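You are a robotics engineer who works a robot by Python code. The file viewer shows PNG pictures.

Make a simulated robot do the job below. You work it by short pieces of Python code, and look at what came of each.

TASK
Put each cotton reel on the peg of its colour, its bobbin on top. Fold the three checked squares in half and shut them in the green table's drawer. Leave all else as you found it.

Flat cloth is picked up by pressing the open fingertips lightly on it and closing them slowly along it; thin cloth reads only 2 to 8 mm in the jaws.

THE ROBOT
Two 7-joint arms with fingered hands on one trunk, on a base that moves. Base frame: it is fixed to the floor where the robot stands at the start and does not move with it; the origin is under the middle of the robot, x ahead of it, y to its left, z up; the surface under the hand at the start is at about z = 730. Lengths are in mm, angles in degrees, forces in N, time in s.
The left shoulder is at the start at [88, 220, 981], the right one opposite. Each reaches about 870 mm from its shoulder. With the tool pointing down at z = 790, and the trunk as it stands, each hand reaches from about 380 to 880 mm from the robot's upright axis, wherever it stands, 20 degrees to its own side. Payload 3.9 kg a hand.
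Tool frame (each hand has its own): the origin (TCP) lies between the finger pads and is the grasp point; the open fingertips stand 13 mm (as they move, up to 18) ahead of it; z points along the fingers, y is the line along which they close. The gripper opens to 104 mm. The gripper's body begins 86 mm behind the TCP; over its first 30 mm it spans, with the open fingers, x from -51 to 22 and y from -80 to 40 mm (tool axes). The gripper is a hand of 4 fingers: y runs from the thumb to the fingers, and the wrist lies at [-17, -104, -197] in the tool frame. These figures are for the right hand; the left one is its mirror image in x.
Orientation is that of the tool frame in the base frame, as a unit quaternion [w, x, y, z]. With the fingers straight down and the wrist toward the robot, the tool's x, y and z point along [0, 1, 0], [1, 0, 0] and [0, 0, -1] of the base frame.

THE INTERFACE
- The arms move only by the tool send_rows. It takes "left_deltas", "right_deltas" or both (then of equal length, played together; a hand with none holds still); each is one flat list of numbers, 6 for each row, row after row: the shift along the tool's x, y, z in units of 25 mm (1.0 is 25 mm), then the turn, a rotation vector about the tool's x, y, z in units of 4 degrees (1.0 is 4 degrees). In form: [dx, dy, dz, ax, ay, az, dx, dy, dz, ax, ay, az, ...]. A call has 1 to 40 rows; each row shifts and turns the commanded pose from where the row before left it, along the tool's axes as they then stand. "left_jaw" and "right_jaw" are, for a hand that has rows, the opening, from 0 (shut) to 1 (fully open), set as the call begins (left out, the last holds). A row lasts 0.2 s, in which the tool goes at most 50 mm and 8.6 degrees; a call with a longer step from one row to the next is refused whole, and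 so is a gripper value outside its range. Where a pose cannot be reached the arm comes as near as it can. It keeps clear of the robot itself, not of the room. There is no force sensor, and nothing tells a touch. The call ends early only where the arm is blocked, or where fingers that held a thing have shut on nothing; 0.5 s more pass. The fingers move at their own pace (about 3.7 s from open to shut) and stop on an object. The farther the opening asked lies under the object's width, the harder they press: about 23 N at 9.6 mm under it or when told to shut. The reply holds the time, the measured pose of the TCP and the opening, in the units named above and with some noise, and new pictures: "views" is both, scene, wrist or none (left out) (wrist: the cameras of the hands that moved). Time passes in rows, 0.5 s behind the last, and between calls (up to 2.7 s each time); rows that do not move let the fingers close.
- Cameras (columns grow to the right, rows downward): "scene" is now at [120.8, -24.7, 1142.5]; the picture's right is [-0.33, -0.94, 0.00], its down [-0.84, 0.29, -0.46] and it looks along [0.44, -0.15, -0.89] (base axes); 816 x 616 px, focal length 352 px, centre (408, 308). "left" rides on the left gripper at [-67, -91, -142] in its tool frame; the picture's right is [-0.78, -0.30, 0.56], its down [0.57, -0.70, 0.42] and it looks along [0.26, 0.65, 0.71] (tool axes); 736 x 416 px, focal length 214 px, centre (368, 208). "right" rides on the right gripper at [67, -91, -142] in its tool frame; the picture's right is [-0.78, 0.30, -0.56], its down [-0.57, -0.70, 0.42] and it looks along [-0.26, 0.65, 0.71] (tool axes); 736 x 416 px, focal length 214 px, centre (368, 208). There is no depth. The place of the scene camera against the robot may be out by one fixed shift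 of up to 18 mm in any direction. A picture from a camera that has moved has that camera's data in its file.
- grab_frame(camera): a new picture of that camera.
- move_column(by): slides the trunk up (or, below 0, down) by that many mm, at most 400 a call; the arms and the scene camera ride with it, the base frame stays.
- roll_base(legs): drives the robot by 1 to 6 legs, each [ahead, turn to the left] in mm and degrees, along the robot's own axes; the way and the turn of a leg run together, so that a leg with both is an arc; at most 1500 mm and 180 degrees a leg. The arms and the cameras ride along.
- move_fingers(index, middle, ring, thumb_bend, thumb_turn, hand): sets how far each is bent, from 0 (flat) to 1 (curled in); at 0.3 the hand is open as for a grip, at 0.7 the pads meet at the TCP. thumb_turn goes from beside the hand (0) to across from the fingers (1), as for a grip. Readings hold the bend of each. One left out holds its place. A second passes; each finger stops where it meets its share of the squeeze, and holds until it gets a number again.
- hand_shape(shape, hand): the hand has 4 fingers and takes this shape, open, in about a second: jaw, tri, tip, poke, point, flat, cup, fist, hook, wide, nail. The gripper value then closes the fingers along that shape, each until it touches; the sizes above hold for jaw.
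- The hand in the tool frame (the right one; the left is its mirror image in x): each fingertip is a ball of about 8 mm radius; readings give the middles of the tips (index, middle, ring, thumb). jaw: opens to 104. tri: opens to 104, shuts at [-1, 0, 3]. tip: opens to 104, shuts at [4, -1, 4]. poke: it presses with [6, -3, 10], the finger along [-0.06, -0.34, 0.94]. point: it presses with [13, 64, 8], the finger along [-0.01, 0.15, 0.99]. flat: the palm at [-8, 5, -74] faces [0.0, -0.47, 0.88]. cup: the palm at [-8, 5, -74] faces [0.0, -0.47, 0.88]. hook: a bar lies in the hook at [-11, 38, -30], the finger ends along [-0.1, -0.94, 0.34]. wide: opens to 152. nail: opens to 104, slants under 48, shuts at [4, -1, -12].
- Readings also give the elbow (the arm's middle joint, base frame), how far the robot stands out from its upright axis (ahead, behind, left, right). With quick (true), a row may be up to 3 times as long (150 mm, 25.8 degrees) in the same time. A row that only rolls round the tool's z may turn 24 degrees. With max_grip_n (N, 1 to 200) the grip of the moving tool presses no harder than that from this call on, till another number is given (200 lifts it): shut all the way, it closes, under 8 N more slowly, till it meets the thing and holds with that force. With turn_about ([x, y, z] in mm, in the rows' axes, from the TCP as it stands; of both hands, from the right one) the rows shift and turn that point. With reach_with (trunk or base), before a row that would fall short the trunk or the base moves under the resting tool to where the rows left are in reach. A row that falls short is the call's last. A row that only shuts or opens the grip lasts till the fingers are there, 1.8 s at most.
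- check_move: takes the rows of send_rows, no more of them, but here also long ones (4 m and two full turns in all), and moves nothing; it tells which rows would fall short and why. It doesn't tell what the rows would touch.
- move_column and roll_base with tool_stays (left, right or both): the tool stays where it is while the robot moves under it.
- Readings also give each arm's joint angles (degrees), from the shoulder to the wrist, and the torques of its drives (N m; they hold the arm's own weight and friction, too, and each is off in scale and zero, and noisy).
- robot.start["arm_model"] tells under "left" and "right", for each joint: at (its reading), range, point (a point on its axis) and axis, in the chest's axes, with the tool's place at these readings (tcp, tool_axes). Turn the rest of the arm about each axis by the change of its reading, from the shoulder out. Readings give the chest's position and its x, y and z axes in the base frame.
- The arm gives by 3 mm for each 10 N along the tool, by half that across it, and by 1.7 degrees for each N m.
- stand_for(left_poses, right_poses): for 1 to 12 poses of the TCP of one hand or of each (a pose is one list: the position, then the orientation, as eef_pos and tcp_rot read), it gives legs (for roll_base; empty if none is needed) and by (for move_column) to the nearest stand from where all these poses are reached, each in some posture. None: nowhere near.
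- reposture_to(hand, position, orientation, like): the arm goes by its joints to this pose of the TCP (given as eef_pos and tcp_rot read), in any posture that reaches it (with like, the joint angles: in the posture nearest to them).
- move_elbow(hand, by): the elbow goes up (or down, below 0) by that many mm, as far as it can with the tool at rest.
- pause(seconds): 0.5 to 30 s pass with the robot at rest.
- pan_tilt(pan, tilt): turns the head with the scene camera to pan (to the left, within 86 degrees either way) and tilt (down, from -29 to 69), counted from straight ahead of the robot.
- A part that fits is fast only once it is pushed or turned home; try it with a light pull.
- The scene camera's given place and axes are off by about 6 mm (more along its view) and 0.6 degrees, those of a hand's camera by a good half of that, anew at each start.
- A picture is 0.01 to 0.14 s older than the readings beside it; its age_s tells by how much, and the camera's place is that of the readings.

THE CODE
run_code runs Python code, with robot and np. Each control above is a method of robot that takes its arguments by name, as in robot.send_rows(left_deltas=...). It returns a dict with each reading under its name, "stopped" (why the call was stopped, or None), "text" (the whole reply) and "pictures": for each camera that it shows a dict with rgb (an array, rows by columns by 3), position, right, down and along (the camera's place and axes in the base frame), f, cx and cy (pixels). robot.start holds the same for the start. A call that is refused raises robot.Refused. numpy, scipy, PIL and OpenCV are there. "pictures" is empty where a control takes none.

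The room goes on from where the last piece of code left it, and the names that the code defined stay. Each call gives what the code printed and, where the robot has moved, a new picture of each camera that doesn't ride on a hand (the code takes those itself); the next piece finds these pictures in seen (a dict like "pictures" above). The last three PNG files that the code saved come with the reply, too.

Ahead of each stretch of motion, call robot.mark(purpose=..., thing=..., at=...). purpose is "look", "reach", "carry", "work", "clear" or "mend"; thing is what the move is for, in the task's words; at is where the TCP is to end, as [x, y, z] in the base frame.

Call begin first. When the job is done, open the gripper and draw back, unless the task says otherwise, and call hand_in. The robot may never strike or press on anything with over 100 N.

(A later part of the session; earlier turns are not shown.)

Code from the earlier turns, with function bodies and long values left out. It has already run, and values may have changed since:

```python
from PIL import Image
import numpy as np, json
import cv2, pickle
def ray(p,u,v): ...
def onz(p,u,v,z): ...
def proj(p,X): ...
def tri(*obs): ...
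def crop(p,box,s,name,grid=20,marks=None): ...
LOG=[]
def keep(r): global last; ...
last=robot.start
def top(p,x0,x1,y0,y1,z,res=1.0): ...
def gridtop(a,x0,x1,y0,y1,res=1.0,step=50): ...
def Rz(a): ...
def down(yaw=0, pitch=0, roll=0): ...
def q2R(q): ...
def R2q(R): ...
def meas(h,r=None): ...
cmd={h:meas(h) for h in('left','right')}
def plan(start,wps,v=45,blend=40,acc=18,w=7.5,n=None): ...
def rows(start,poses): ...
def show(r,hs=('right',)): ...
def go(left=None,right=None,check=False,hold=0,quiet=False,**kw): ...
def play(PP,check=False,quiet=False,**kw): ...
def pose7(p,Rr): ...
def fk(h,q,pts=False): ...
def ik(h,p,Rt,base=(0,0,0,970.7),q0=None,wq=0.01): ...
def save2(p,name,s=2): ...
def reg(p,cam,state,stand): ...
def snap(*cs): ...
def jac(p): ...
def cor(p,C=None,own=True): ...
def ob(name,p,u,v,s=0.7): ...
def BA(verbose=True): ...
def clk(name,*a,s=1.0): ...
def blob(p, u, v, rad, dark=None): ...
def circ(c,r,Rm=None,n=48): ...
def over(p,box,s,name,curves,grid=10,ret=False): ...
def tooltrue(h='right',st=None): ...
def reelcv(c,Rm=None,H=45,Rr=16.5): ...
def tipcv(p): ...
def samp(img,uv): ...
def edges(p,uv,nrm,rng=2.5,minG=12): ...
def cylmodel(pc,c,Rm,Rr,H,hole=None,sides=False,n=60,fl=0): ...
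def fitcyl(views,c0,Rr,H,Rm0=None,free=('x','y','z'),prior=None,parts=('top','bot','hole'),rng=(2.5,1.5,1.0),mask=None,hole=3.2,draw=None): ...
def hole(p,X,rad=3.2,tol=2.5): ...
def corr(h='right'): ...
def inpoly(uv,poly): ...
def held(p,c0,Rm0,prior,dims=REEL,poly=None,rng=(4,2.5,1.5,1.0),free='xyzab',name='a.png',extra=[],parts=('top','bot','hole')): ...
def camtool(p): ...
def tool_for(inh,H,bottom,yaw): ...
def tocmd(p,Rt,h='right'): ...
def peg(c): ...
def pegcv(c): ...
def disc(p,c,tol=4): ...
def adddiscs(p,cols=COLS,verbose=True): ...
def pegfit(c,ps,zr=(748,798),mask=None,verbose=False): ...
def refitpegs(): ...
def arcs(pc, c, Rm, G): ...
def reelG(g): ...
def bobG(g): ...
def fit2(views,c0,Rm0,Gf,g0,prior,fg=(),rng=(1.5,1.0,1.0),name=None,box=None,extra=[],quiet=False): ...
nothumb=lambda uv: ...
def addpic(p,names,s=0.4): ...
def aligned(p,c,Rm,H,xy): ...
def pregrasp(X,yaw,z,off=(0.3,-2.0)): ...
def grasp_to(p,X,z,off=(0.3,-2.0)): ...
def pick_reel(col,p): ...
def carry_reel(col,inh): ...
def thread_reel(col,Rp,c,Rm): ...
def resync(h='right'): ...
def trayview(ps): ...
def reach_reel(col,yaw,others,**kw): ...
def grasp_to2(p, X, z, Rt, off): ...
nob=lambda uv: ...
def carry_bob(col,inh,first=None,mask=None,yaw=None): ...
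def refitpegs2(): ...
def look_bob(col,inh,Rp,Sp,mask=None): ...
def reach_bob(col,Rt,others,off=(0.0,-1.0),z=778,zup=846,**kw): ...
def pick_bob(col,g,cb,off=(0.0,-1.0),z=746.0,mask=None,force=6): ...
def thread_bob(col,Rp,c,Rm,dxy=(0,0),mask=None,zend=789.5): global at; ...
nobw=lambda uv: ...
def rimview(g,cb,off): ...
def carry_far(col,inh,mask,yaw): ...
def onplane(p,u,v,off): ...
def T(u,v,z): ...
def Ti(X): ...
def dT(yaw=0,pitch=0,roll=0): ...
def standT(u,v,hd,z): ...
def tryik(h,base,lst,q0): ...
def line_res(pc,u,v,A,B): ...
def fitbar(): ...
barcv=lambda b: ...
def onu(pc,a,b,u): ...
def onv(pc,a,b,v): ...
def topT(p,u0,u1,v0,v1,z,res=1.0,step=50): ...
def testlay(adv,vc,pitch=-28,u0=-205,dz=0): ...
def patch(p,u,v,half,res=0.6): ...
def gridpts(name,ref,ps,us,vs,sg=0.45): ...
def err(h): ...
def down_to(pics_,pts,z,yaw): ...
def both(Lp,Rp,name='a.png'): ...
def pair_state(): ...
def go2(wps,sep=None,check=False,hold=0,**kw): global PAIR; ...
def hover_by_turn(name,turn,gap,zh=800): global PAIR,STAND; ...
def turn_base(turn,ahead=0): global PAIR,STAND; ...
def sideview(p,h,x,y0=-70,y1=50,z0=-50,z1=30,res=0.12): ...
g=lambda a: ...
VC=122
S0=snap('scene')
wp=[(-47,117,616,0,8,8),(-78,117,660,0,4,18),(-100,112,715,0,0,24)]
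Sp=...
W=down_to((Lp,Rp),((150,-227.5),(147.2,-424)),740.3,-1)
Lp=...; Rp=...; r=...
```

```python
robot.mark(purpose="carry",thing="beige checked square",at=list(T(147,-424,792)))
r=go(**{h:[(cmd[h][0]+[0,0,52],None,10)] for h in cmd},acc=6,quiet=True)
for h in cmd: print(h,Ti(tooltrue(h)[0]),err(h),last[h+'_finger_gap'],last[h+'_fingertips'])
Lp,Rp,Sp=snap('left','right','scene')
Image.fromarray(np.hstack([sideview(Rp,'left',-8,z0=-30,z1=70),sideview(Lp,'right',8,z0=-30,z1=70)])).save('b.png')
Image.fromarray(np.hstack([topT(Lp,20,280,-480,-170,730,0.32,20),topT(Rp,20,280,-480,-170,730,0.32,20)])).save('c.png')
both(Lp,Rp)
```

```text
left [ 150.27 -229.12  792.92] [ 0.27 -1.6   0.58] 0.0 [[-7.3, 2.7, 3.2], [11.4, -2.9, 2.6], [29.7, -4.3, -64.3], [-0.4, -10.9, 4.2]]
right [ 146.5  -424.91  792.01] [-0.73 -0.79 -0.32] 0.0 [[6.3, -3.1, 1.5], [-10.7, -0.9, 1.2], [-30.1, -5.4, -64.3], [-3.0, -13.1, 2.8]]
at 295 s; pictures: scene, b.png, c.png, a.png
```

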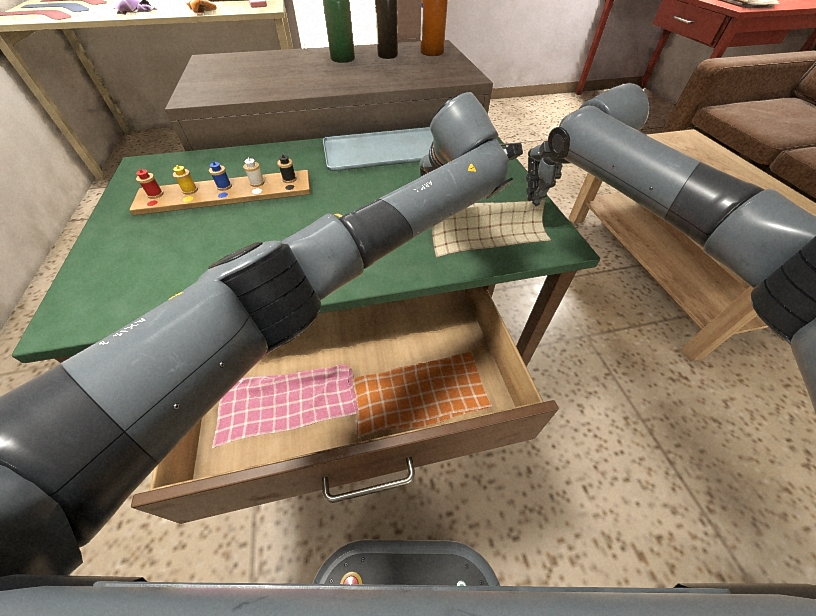

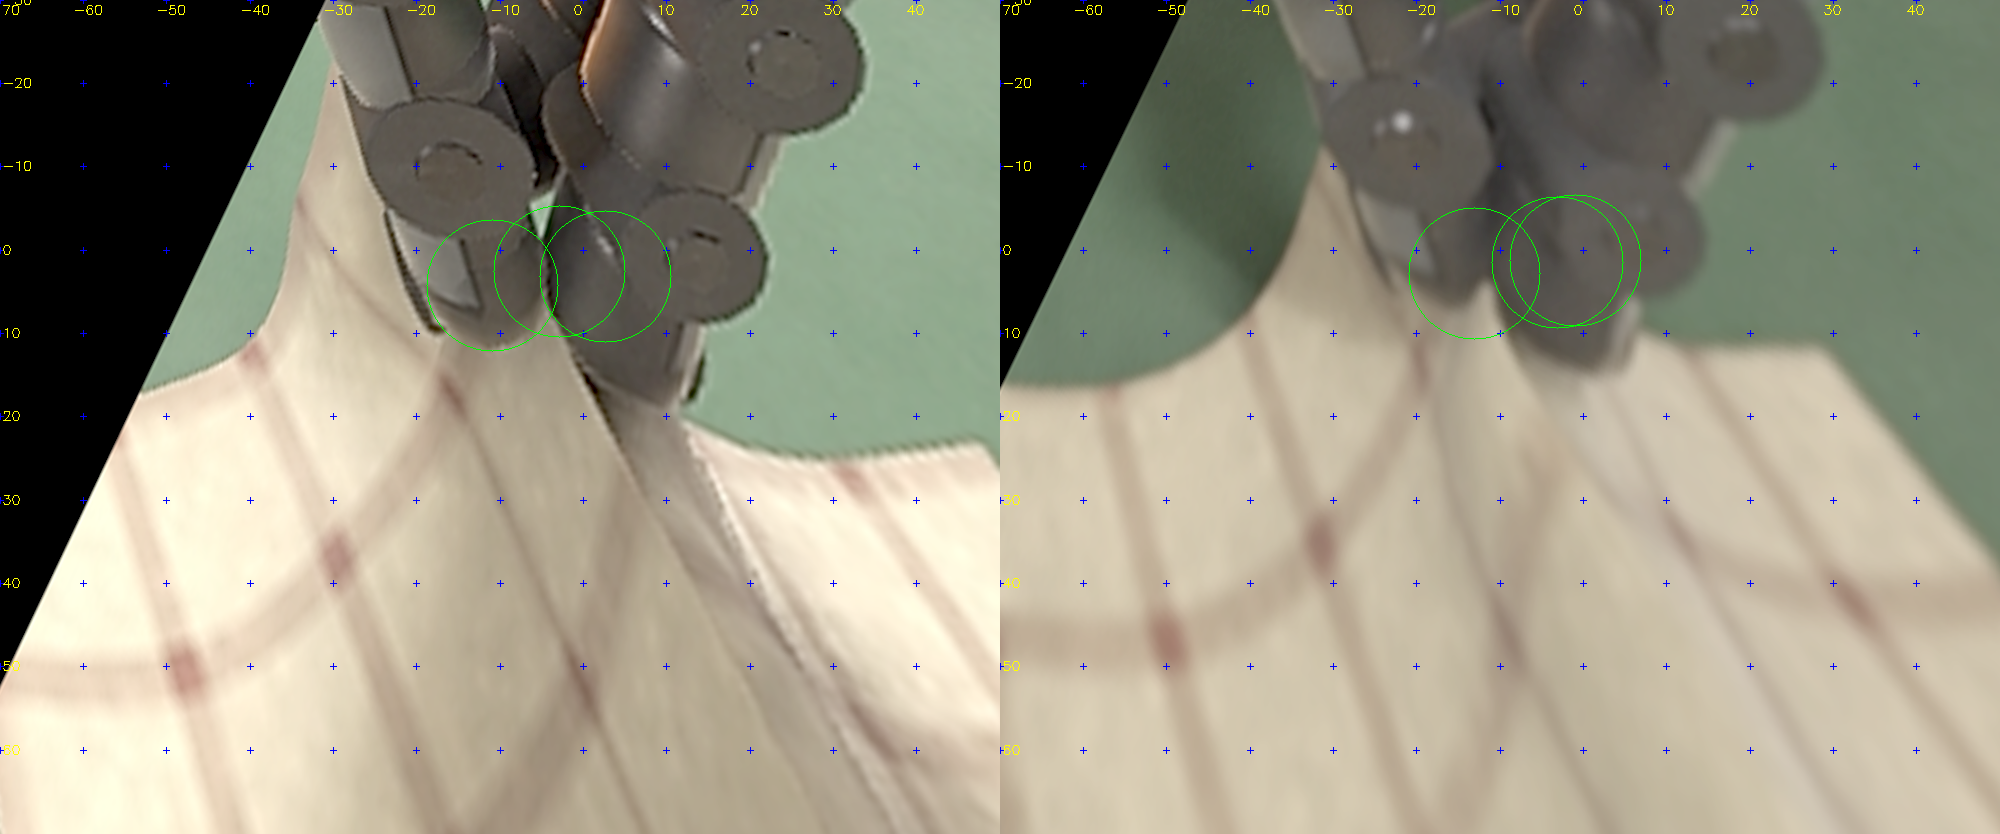

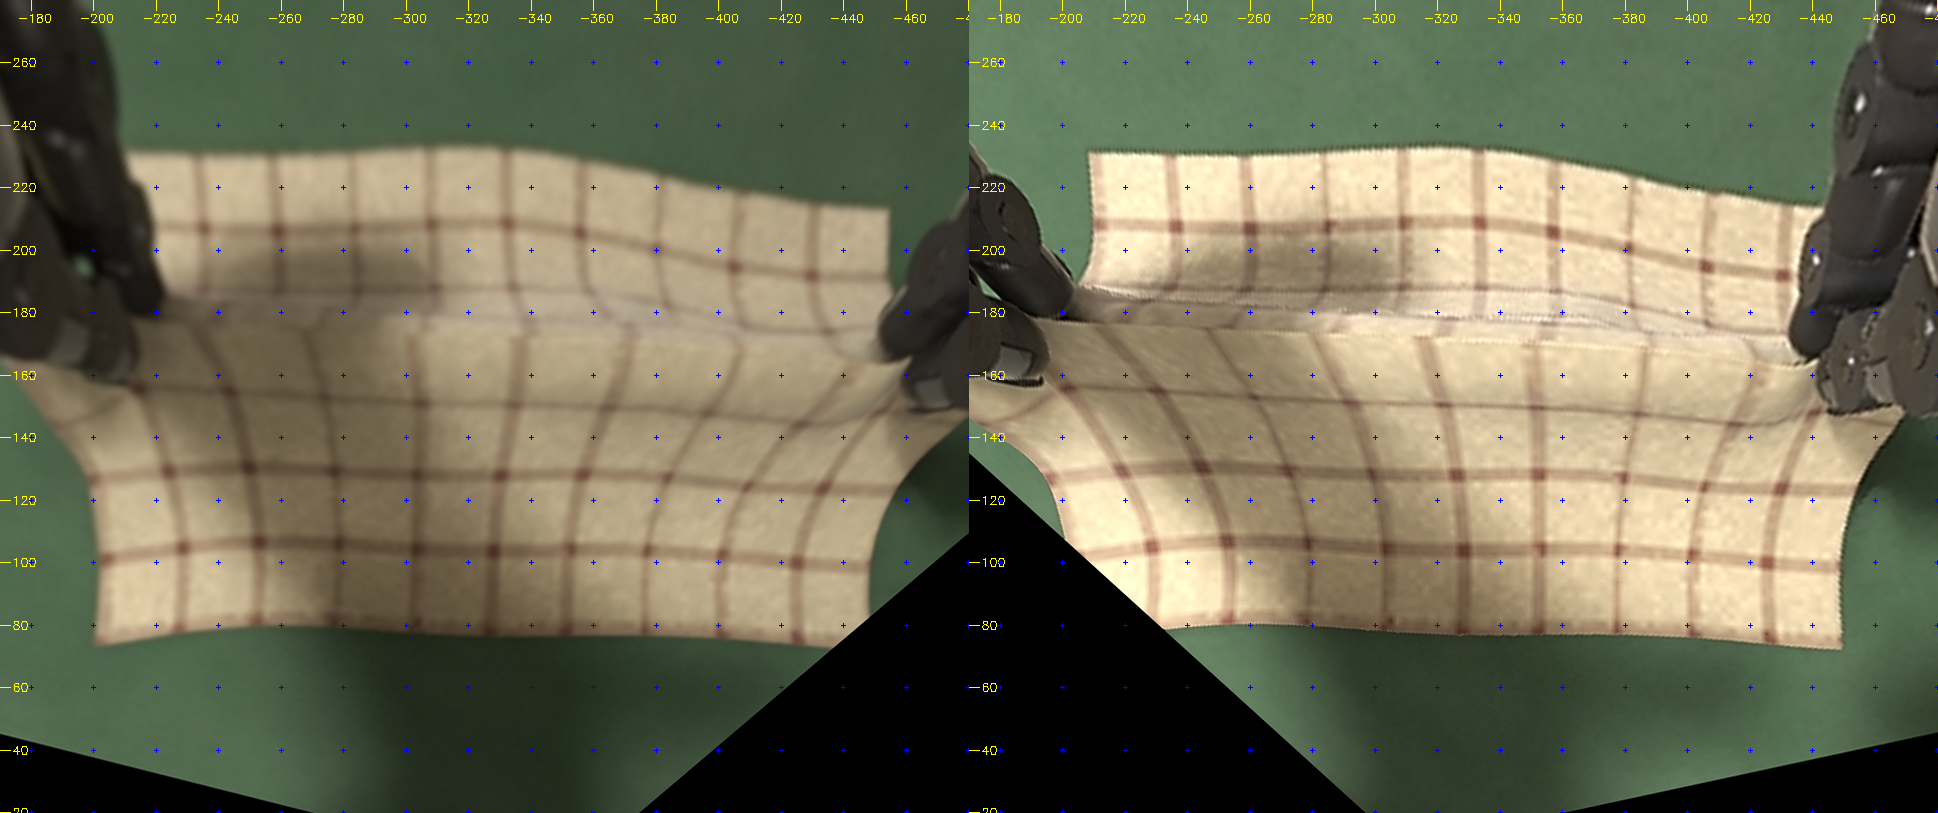

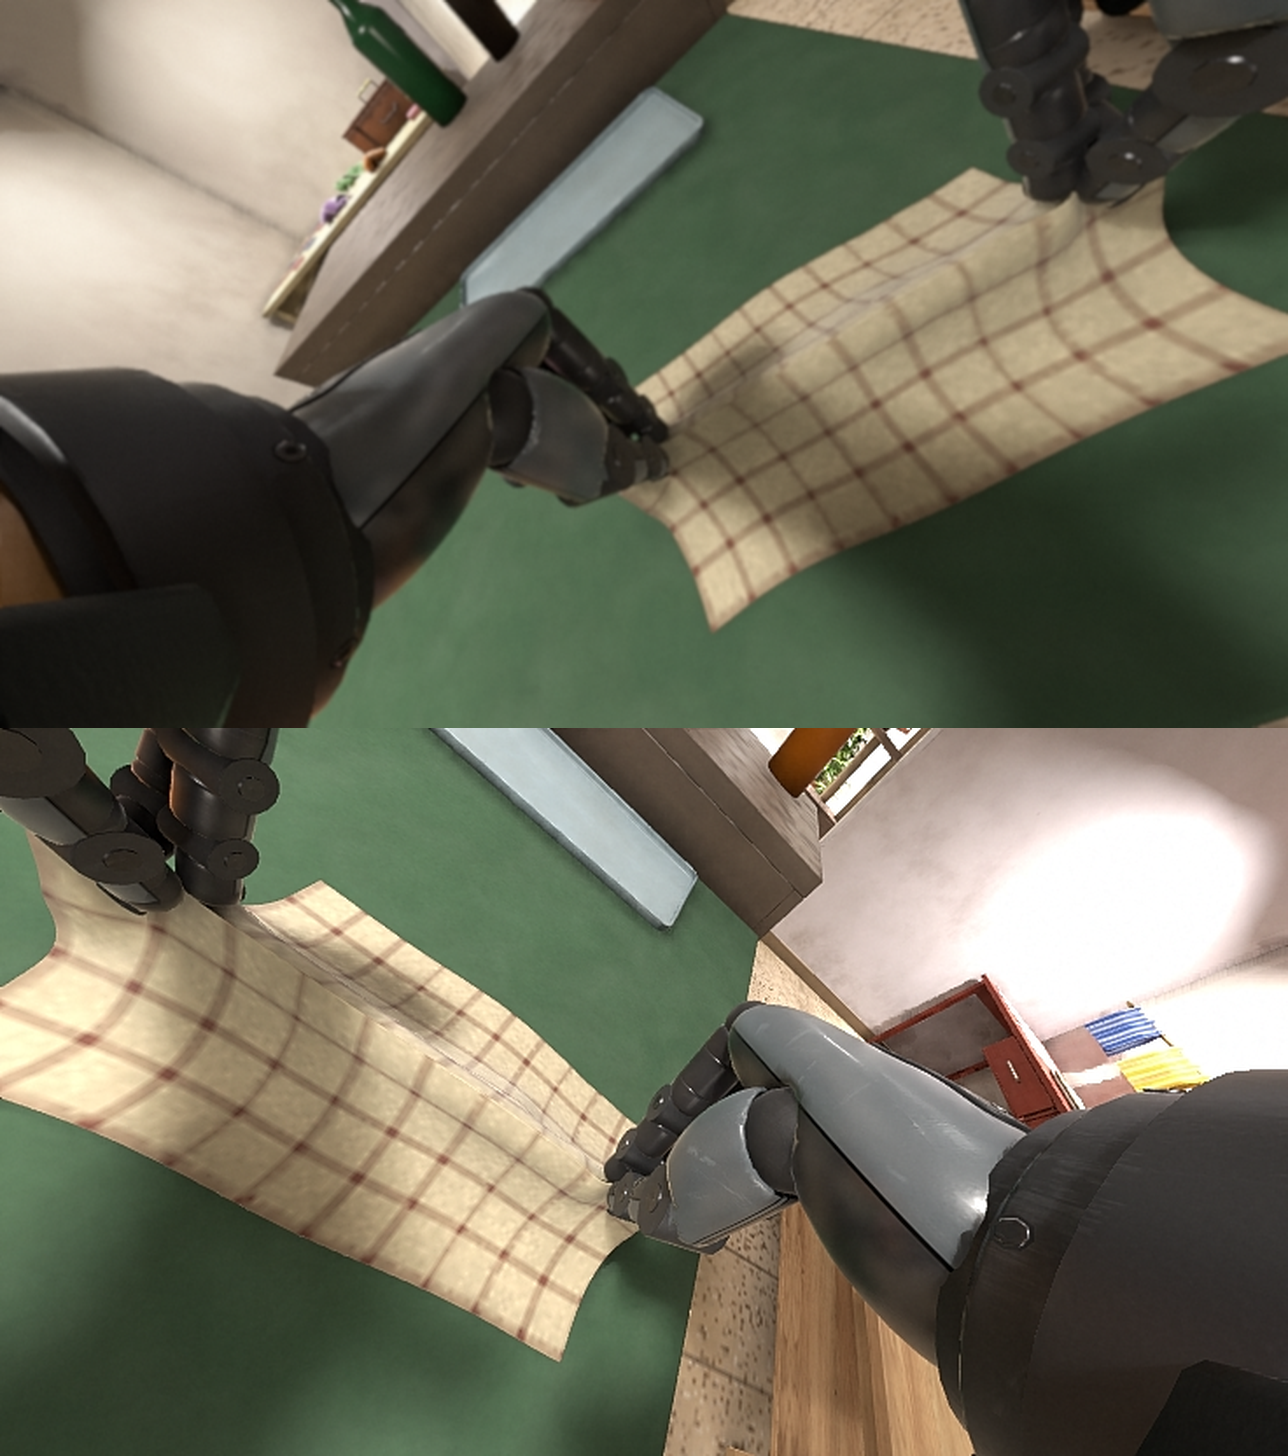

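```python
gg=lambda p:dict(p,rgb=cv2.cvtColor(np.dstack([cv2.createCLAHE(3,(6,6)).apply(cv2.cvtColor(p['rgb'],cv2.COLOR_RGB2LAB)[...,0]),np.clip((cv2.cvtColor(p['rgb'],cv2.COLOR_RGB2LAB)[...,1].astype(int)-128)*2+128,0,255).astype(np.uint8),cv2.cvtColor(p['rgb'],cv2.COLOR_RGB2LAB)[...,2]]),cv2.COLOR_LAB2RGB))
crop(gg(Rp),(60,60,380,300),5,'a.png')
crop(gg(Lp),(350,70,690,290),5,'b.png')
crop(gg(LOG[Rp['id']-2]),(60,30,380,300),5,'c.png'); print(LOG[Rp['id']-2]['cam'])
```

```text
right
at 295 s; pictures: a.png, b.png, c.png
```

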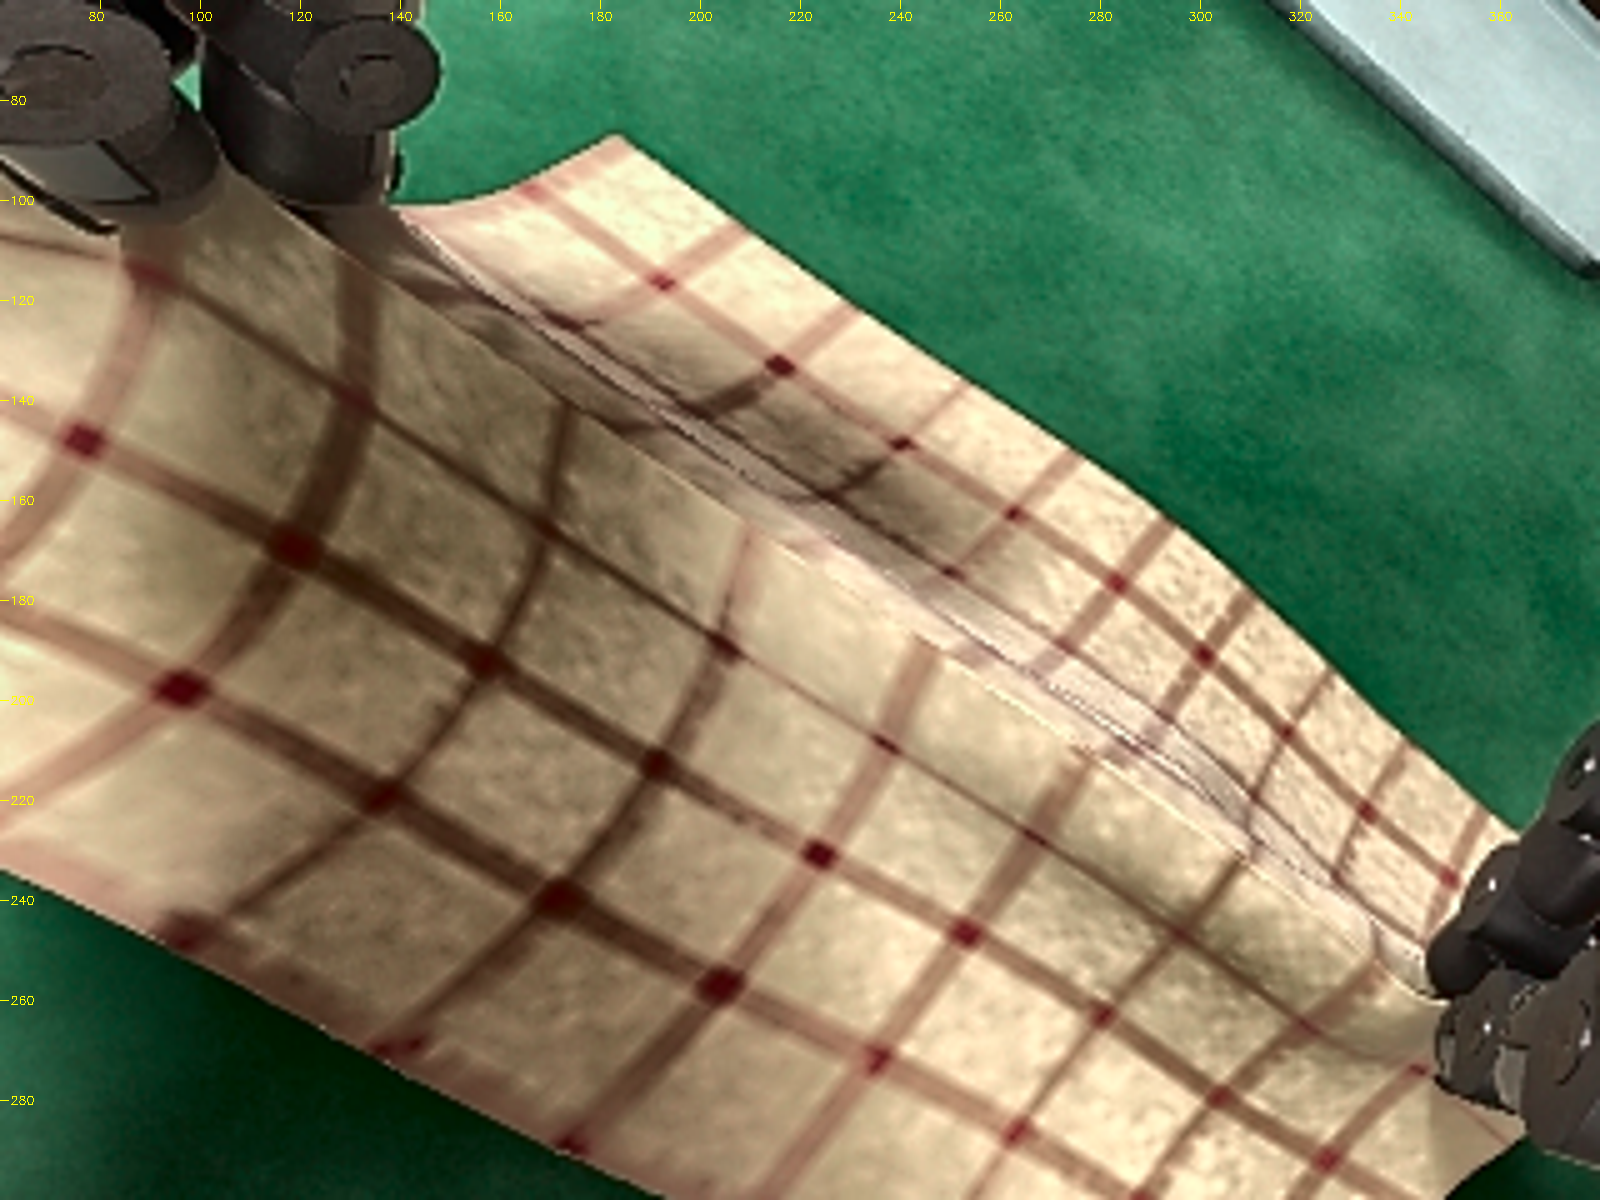

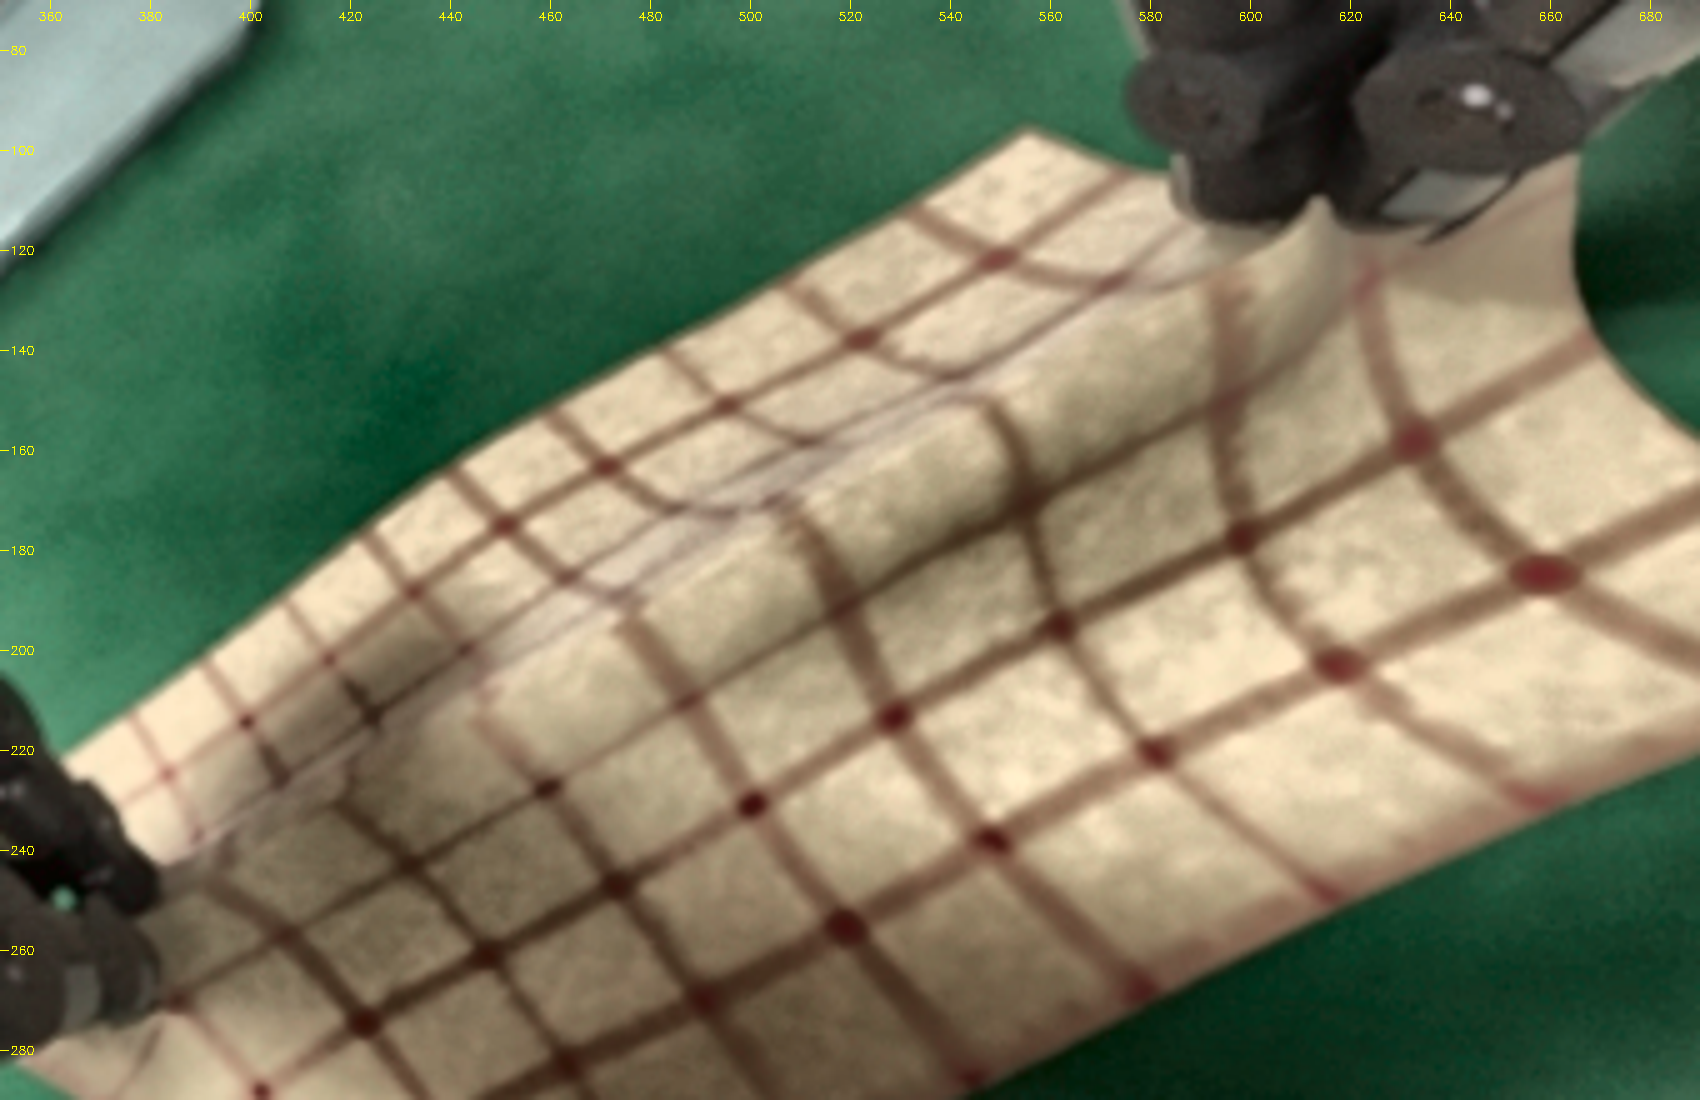

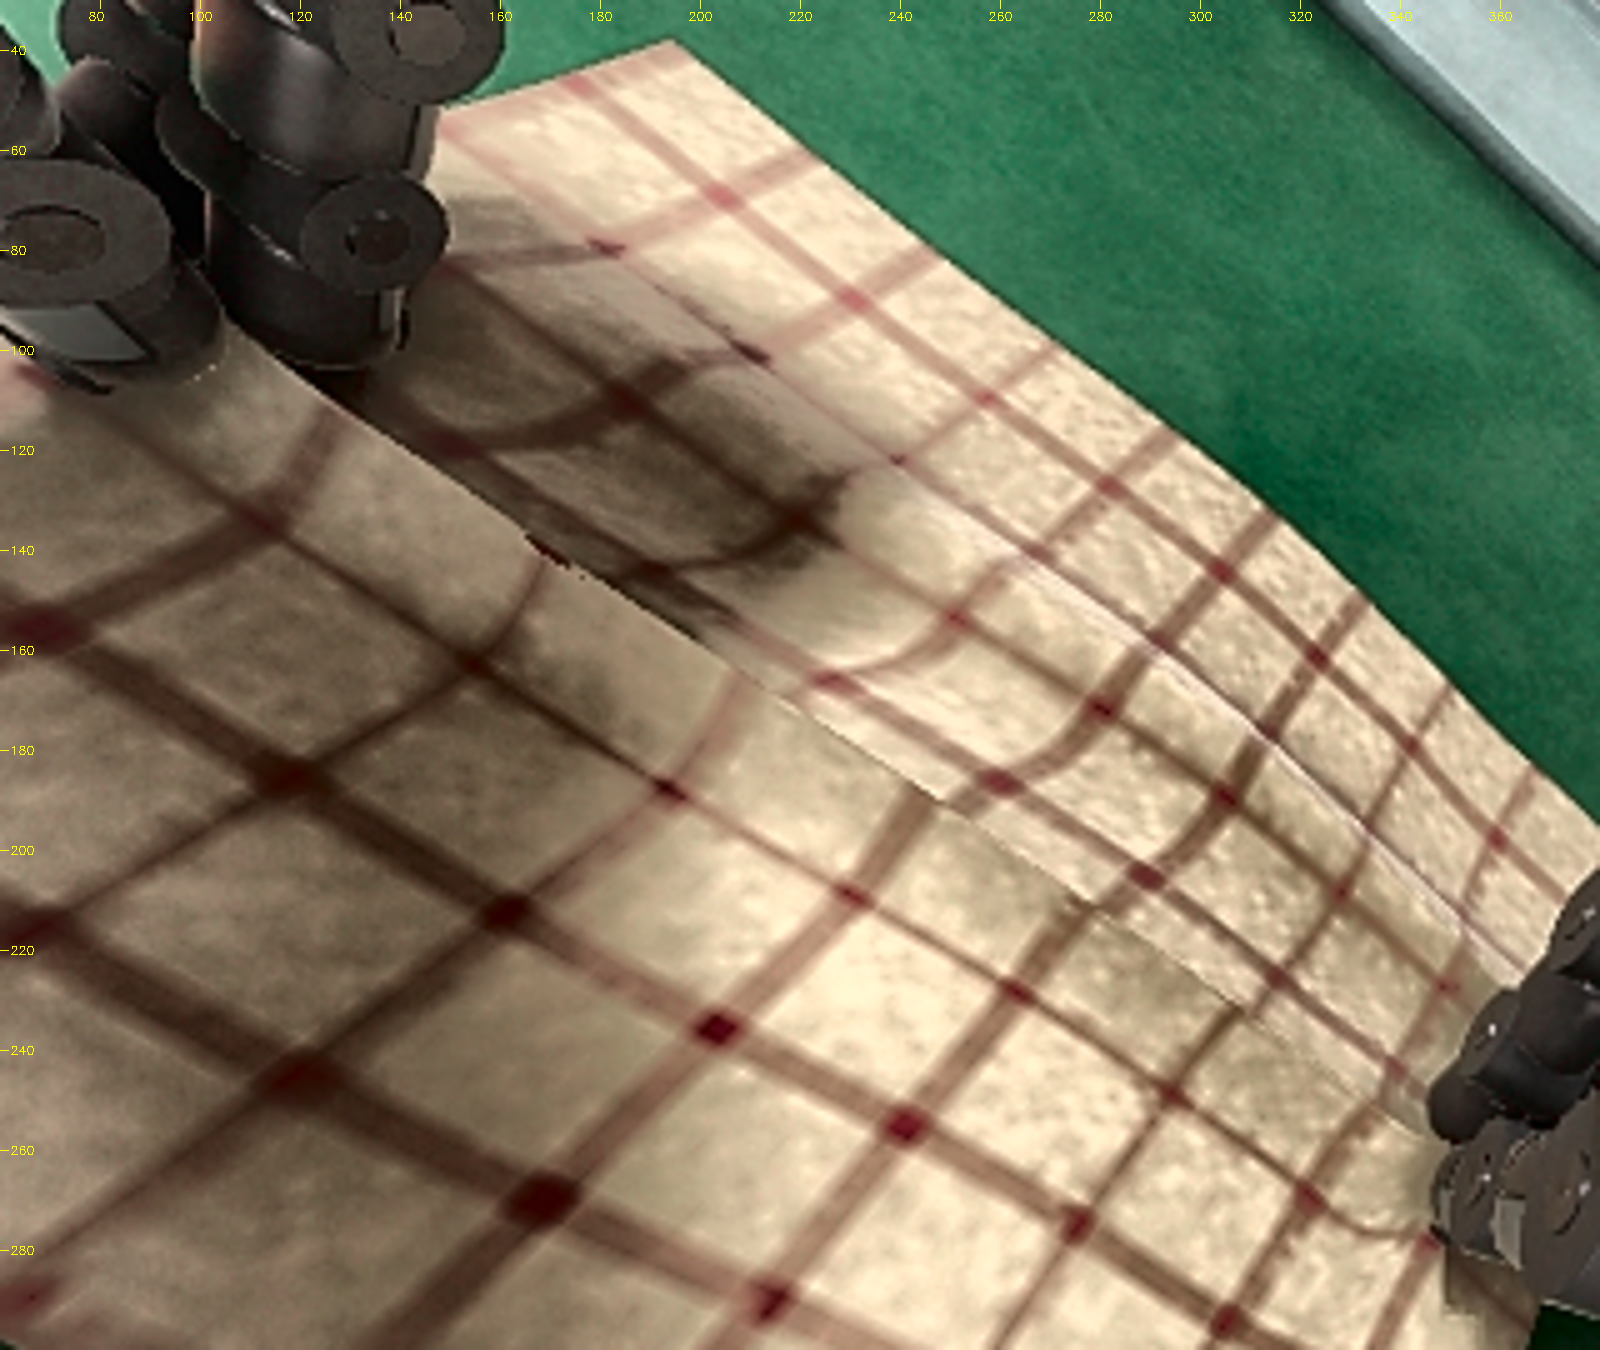

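```python
c,s=pair_state(); PAIR=(c,dT(-1,0),s); cu,cv,_=Ti(c); print(Ti(c),s)
wp=[(cu-4,cv,848,-2,0,18),(cu-50,cv+25,868,-9,0,22)]
r=go2(wp,blend=20,acc=8,check=True)
if 'every row' in r['text']:
    robot.mark(purpose="carry",thing="beige checked square",at=list(T(-196,-119-s/2,730)))
    go2(wp,blend=20,acc=8,quiet=True)
    turn_base(13.6)
    Lp,Rp,Sp=snap('left','right','scene')
    both(Lp,Rp); print(last['robot x, y, heading'],[last[h+'_fingertips'][3] for h in cmd]); crop(Sp,(380,130,660,290),5,'b.png')
```

```text
[ 148.61 -325.82  792.33] 196.618232627245
8 rows: every row is in reach
left fingertips at the last pose, as now bent (base frame): [[467.0, -335.0, 862.0], [465.0, -316.0, 863.0], [469.0, -297.0, 930.0], [455.0, -325.0, 862.0]]
right fingertips at the last pose, as now bent (base frame): [[416.0, -517.0, 863.0], [415.0, -534.0, 863.0], [406.0, -551.0, 929.0], [404.0, -522.0, 862.0]]
None 298.3 [-548.61    1.18 1022.7 ] 13.457940923669163
pair [ 151.11 -142.04  868.16] 195.65311573094323
[-184.1, -79.3, -4.1] [[-0.6, -10.2, 3.8], [-3.0, -13.1, 2.8]]
at 299 s; pictures: scene, a.png, b.png
```

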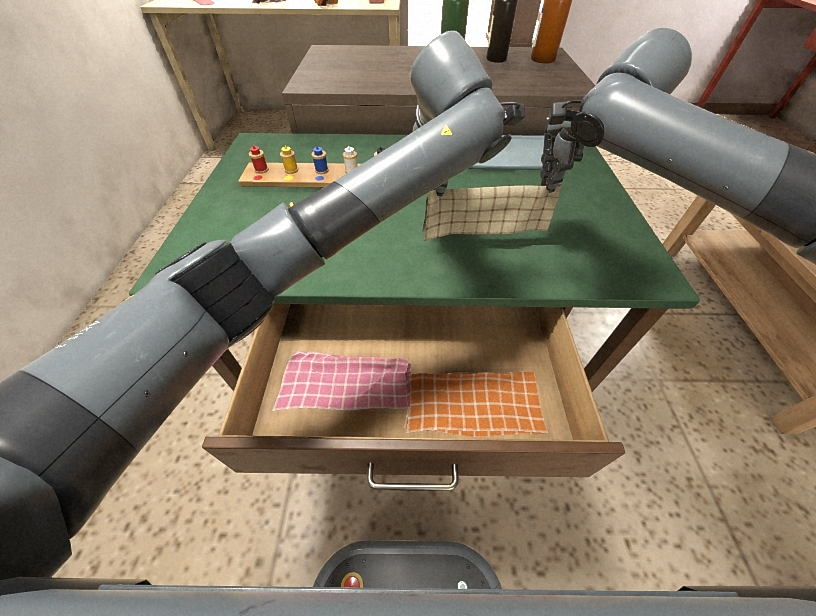

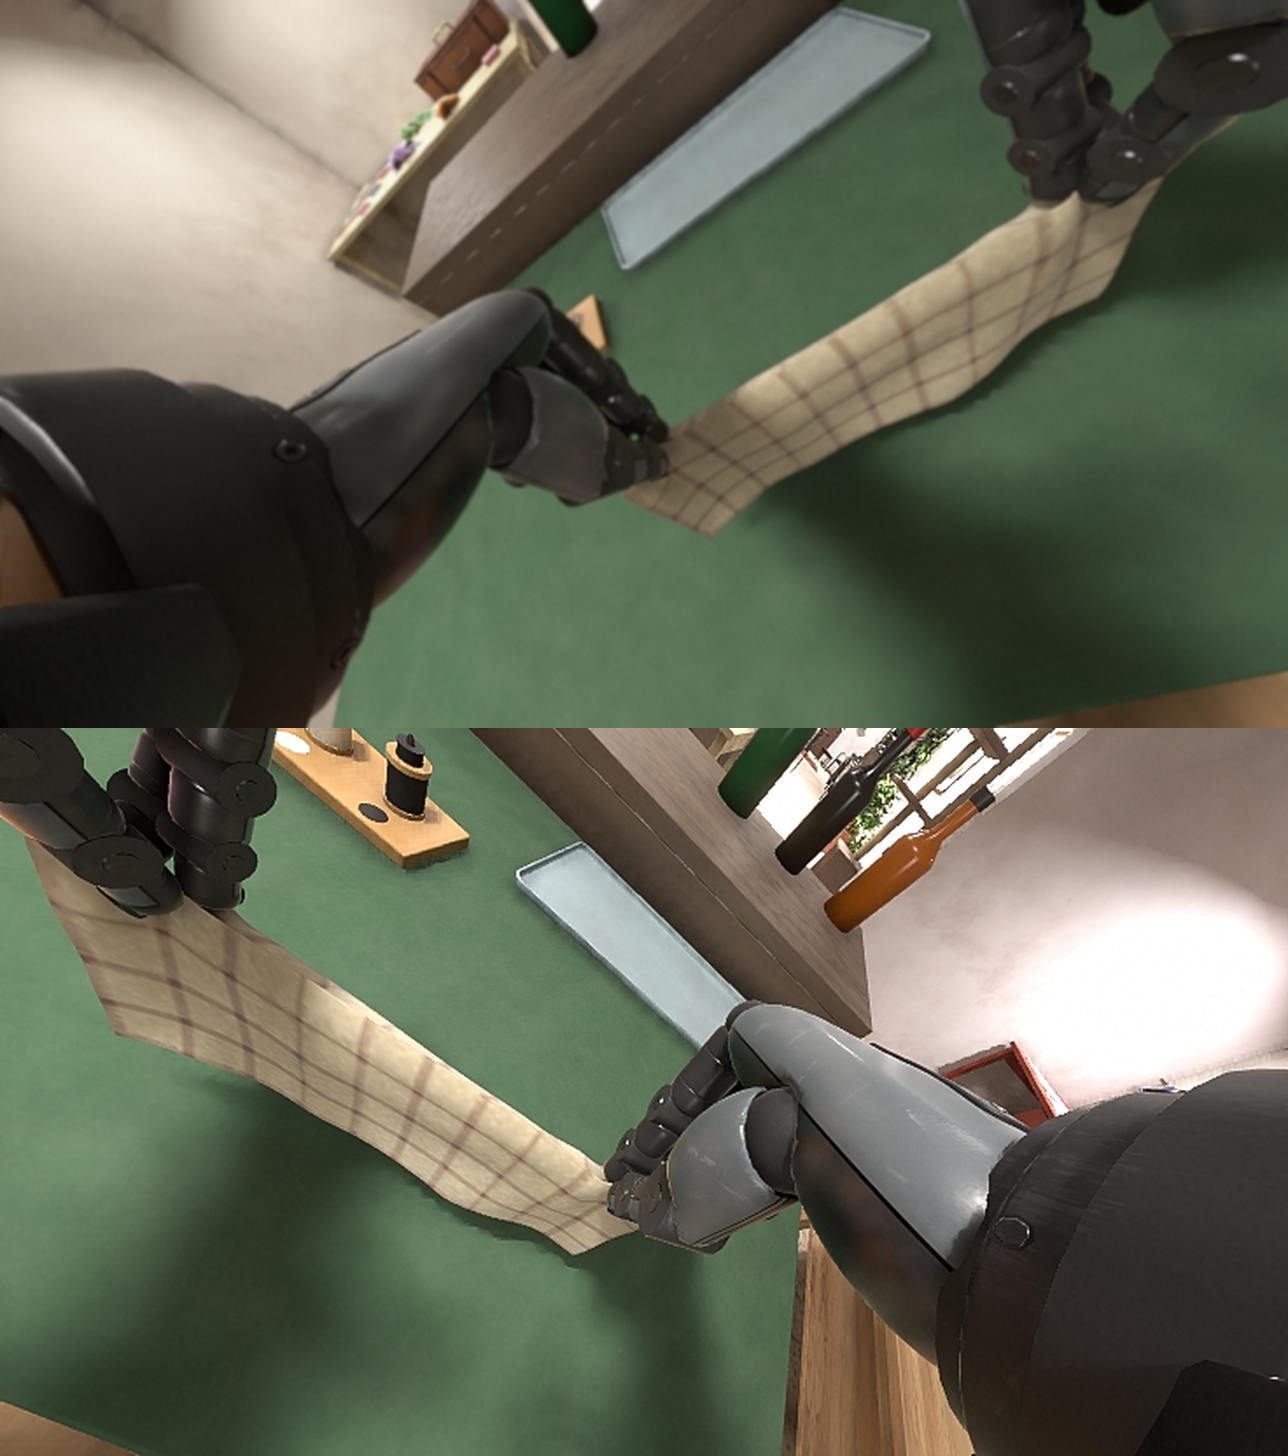

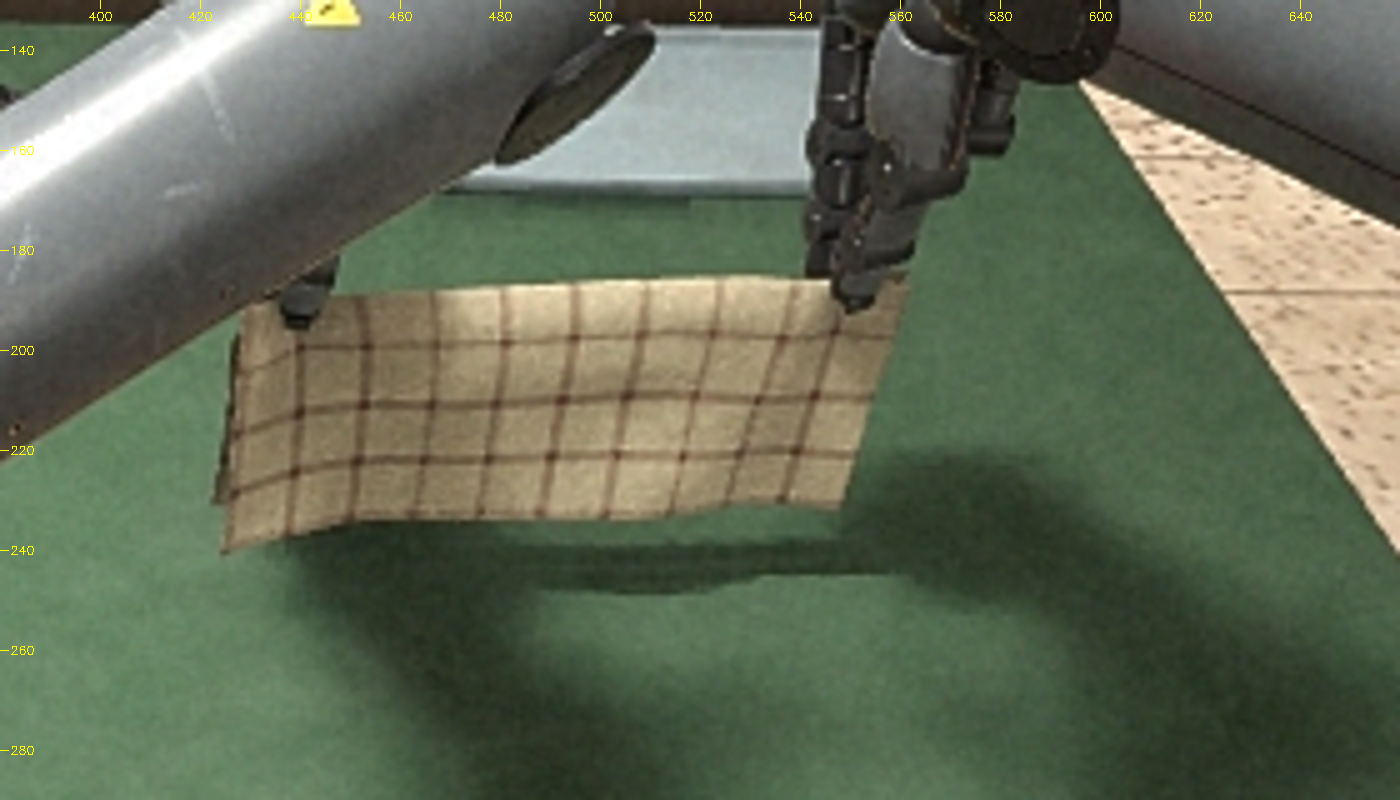

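```python
VC=-121
wp=[(-45,VC,862,0,-10,30),(-126,VC,790,0,-22,28),(-190,VC,722,0,-28,20)]
r=go2(wp,blend=[40,40],acc=8,hold=1,check=True)
if 'every row' in r['text']:
    robot.mark(purpose="carry",thing="beige checked square",at=list(T(-190,VC-98,722)))
    go2(wp,blend=[40,40],acc=8,hold=1,quiet=True)
    Lp,Rp,Sp=snap('left','right','scene')
    both(Lp,Rp); print([last[h+'_fingertips'][3] for h in cmd],[Ti(tooltrue(h)[0]) for h in cmd])
    crop(Sp,(340,300,640,480),4,'b.png')
```

```text
19 rows: every row is in reach
left fingertips at the last pose, as now bent (base frame): [[175.0, -133.0, 715.0], [172.0, -114.0, 719.0], [204.0, -98.0, 778.0], [164.0, -125.0, 721.0]]
right fingertips at the last pose, as now bent (base frame): [[155.0, -315.0, 720.0], [157.0, -332.0, 718.0], [183.0, -353.0, 780.0], [146.0, -322.0, 724.0]]
[[-0.6, -10.2, 3.8], [-2.0, -12.3, 3.1]] [array([-191.13,  -23.79,  720.44]), array([-190.1 , -218.54,  722.27])]
at 303 s; pictures: scene, a.png, b.png
```

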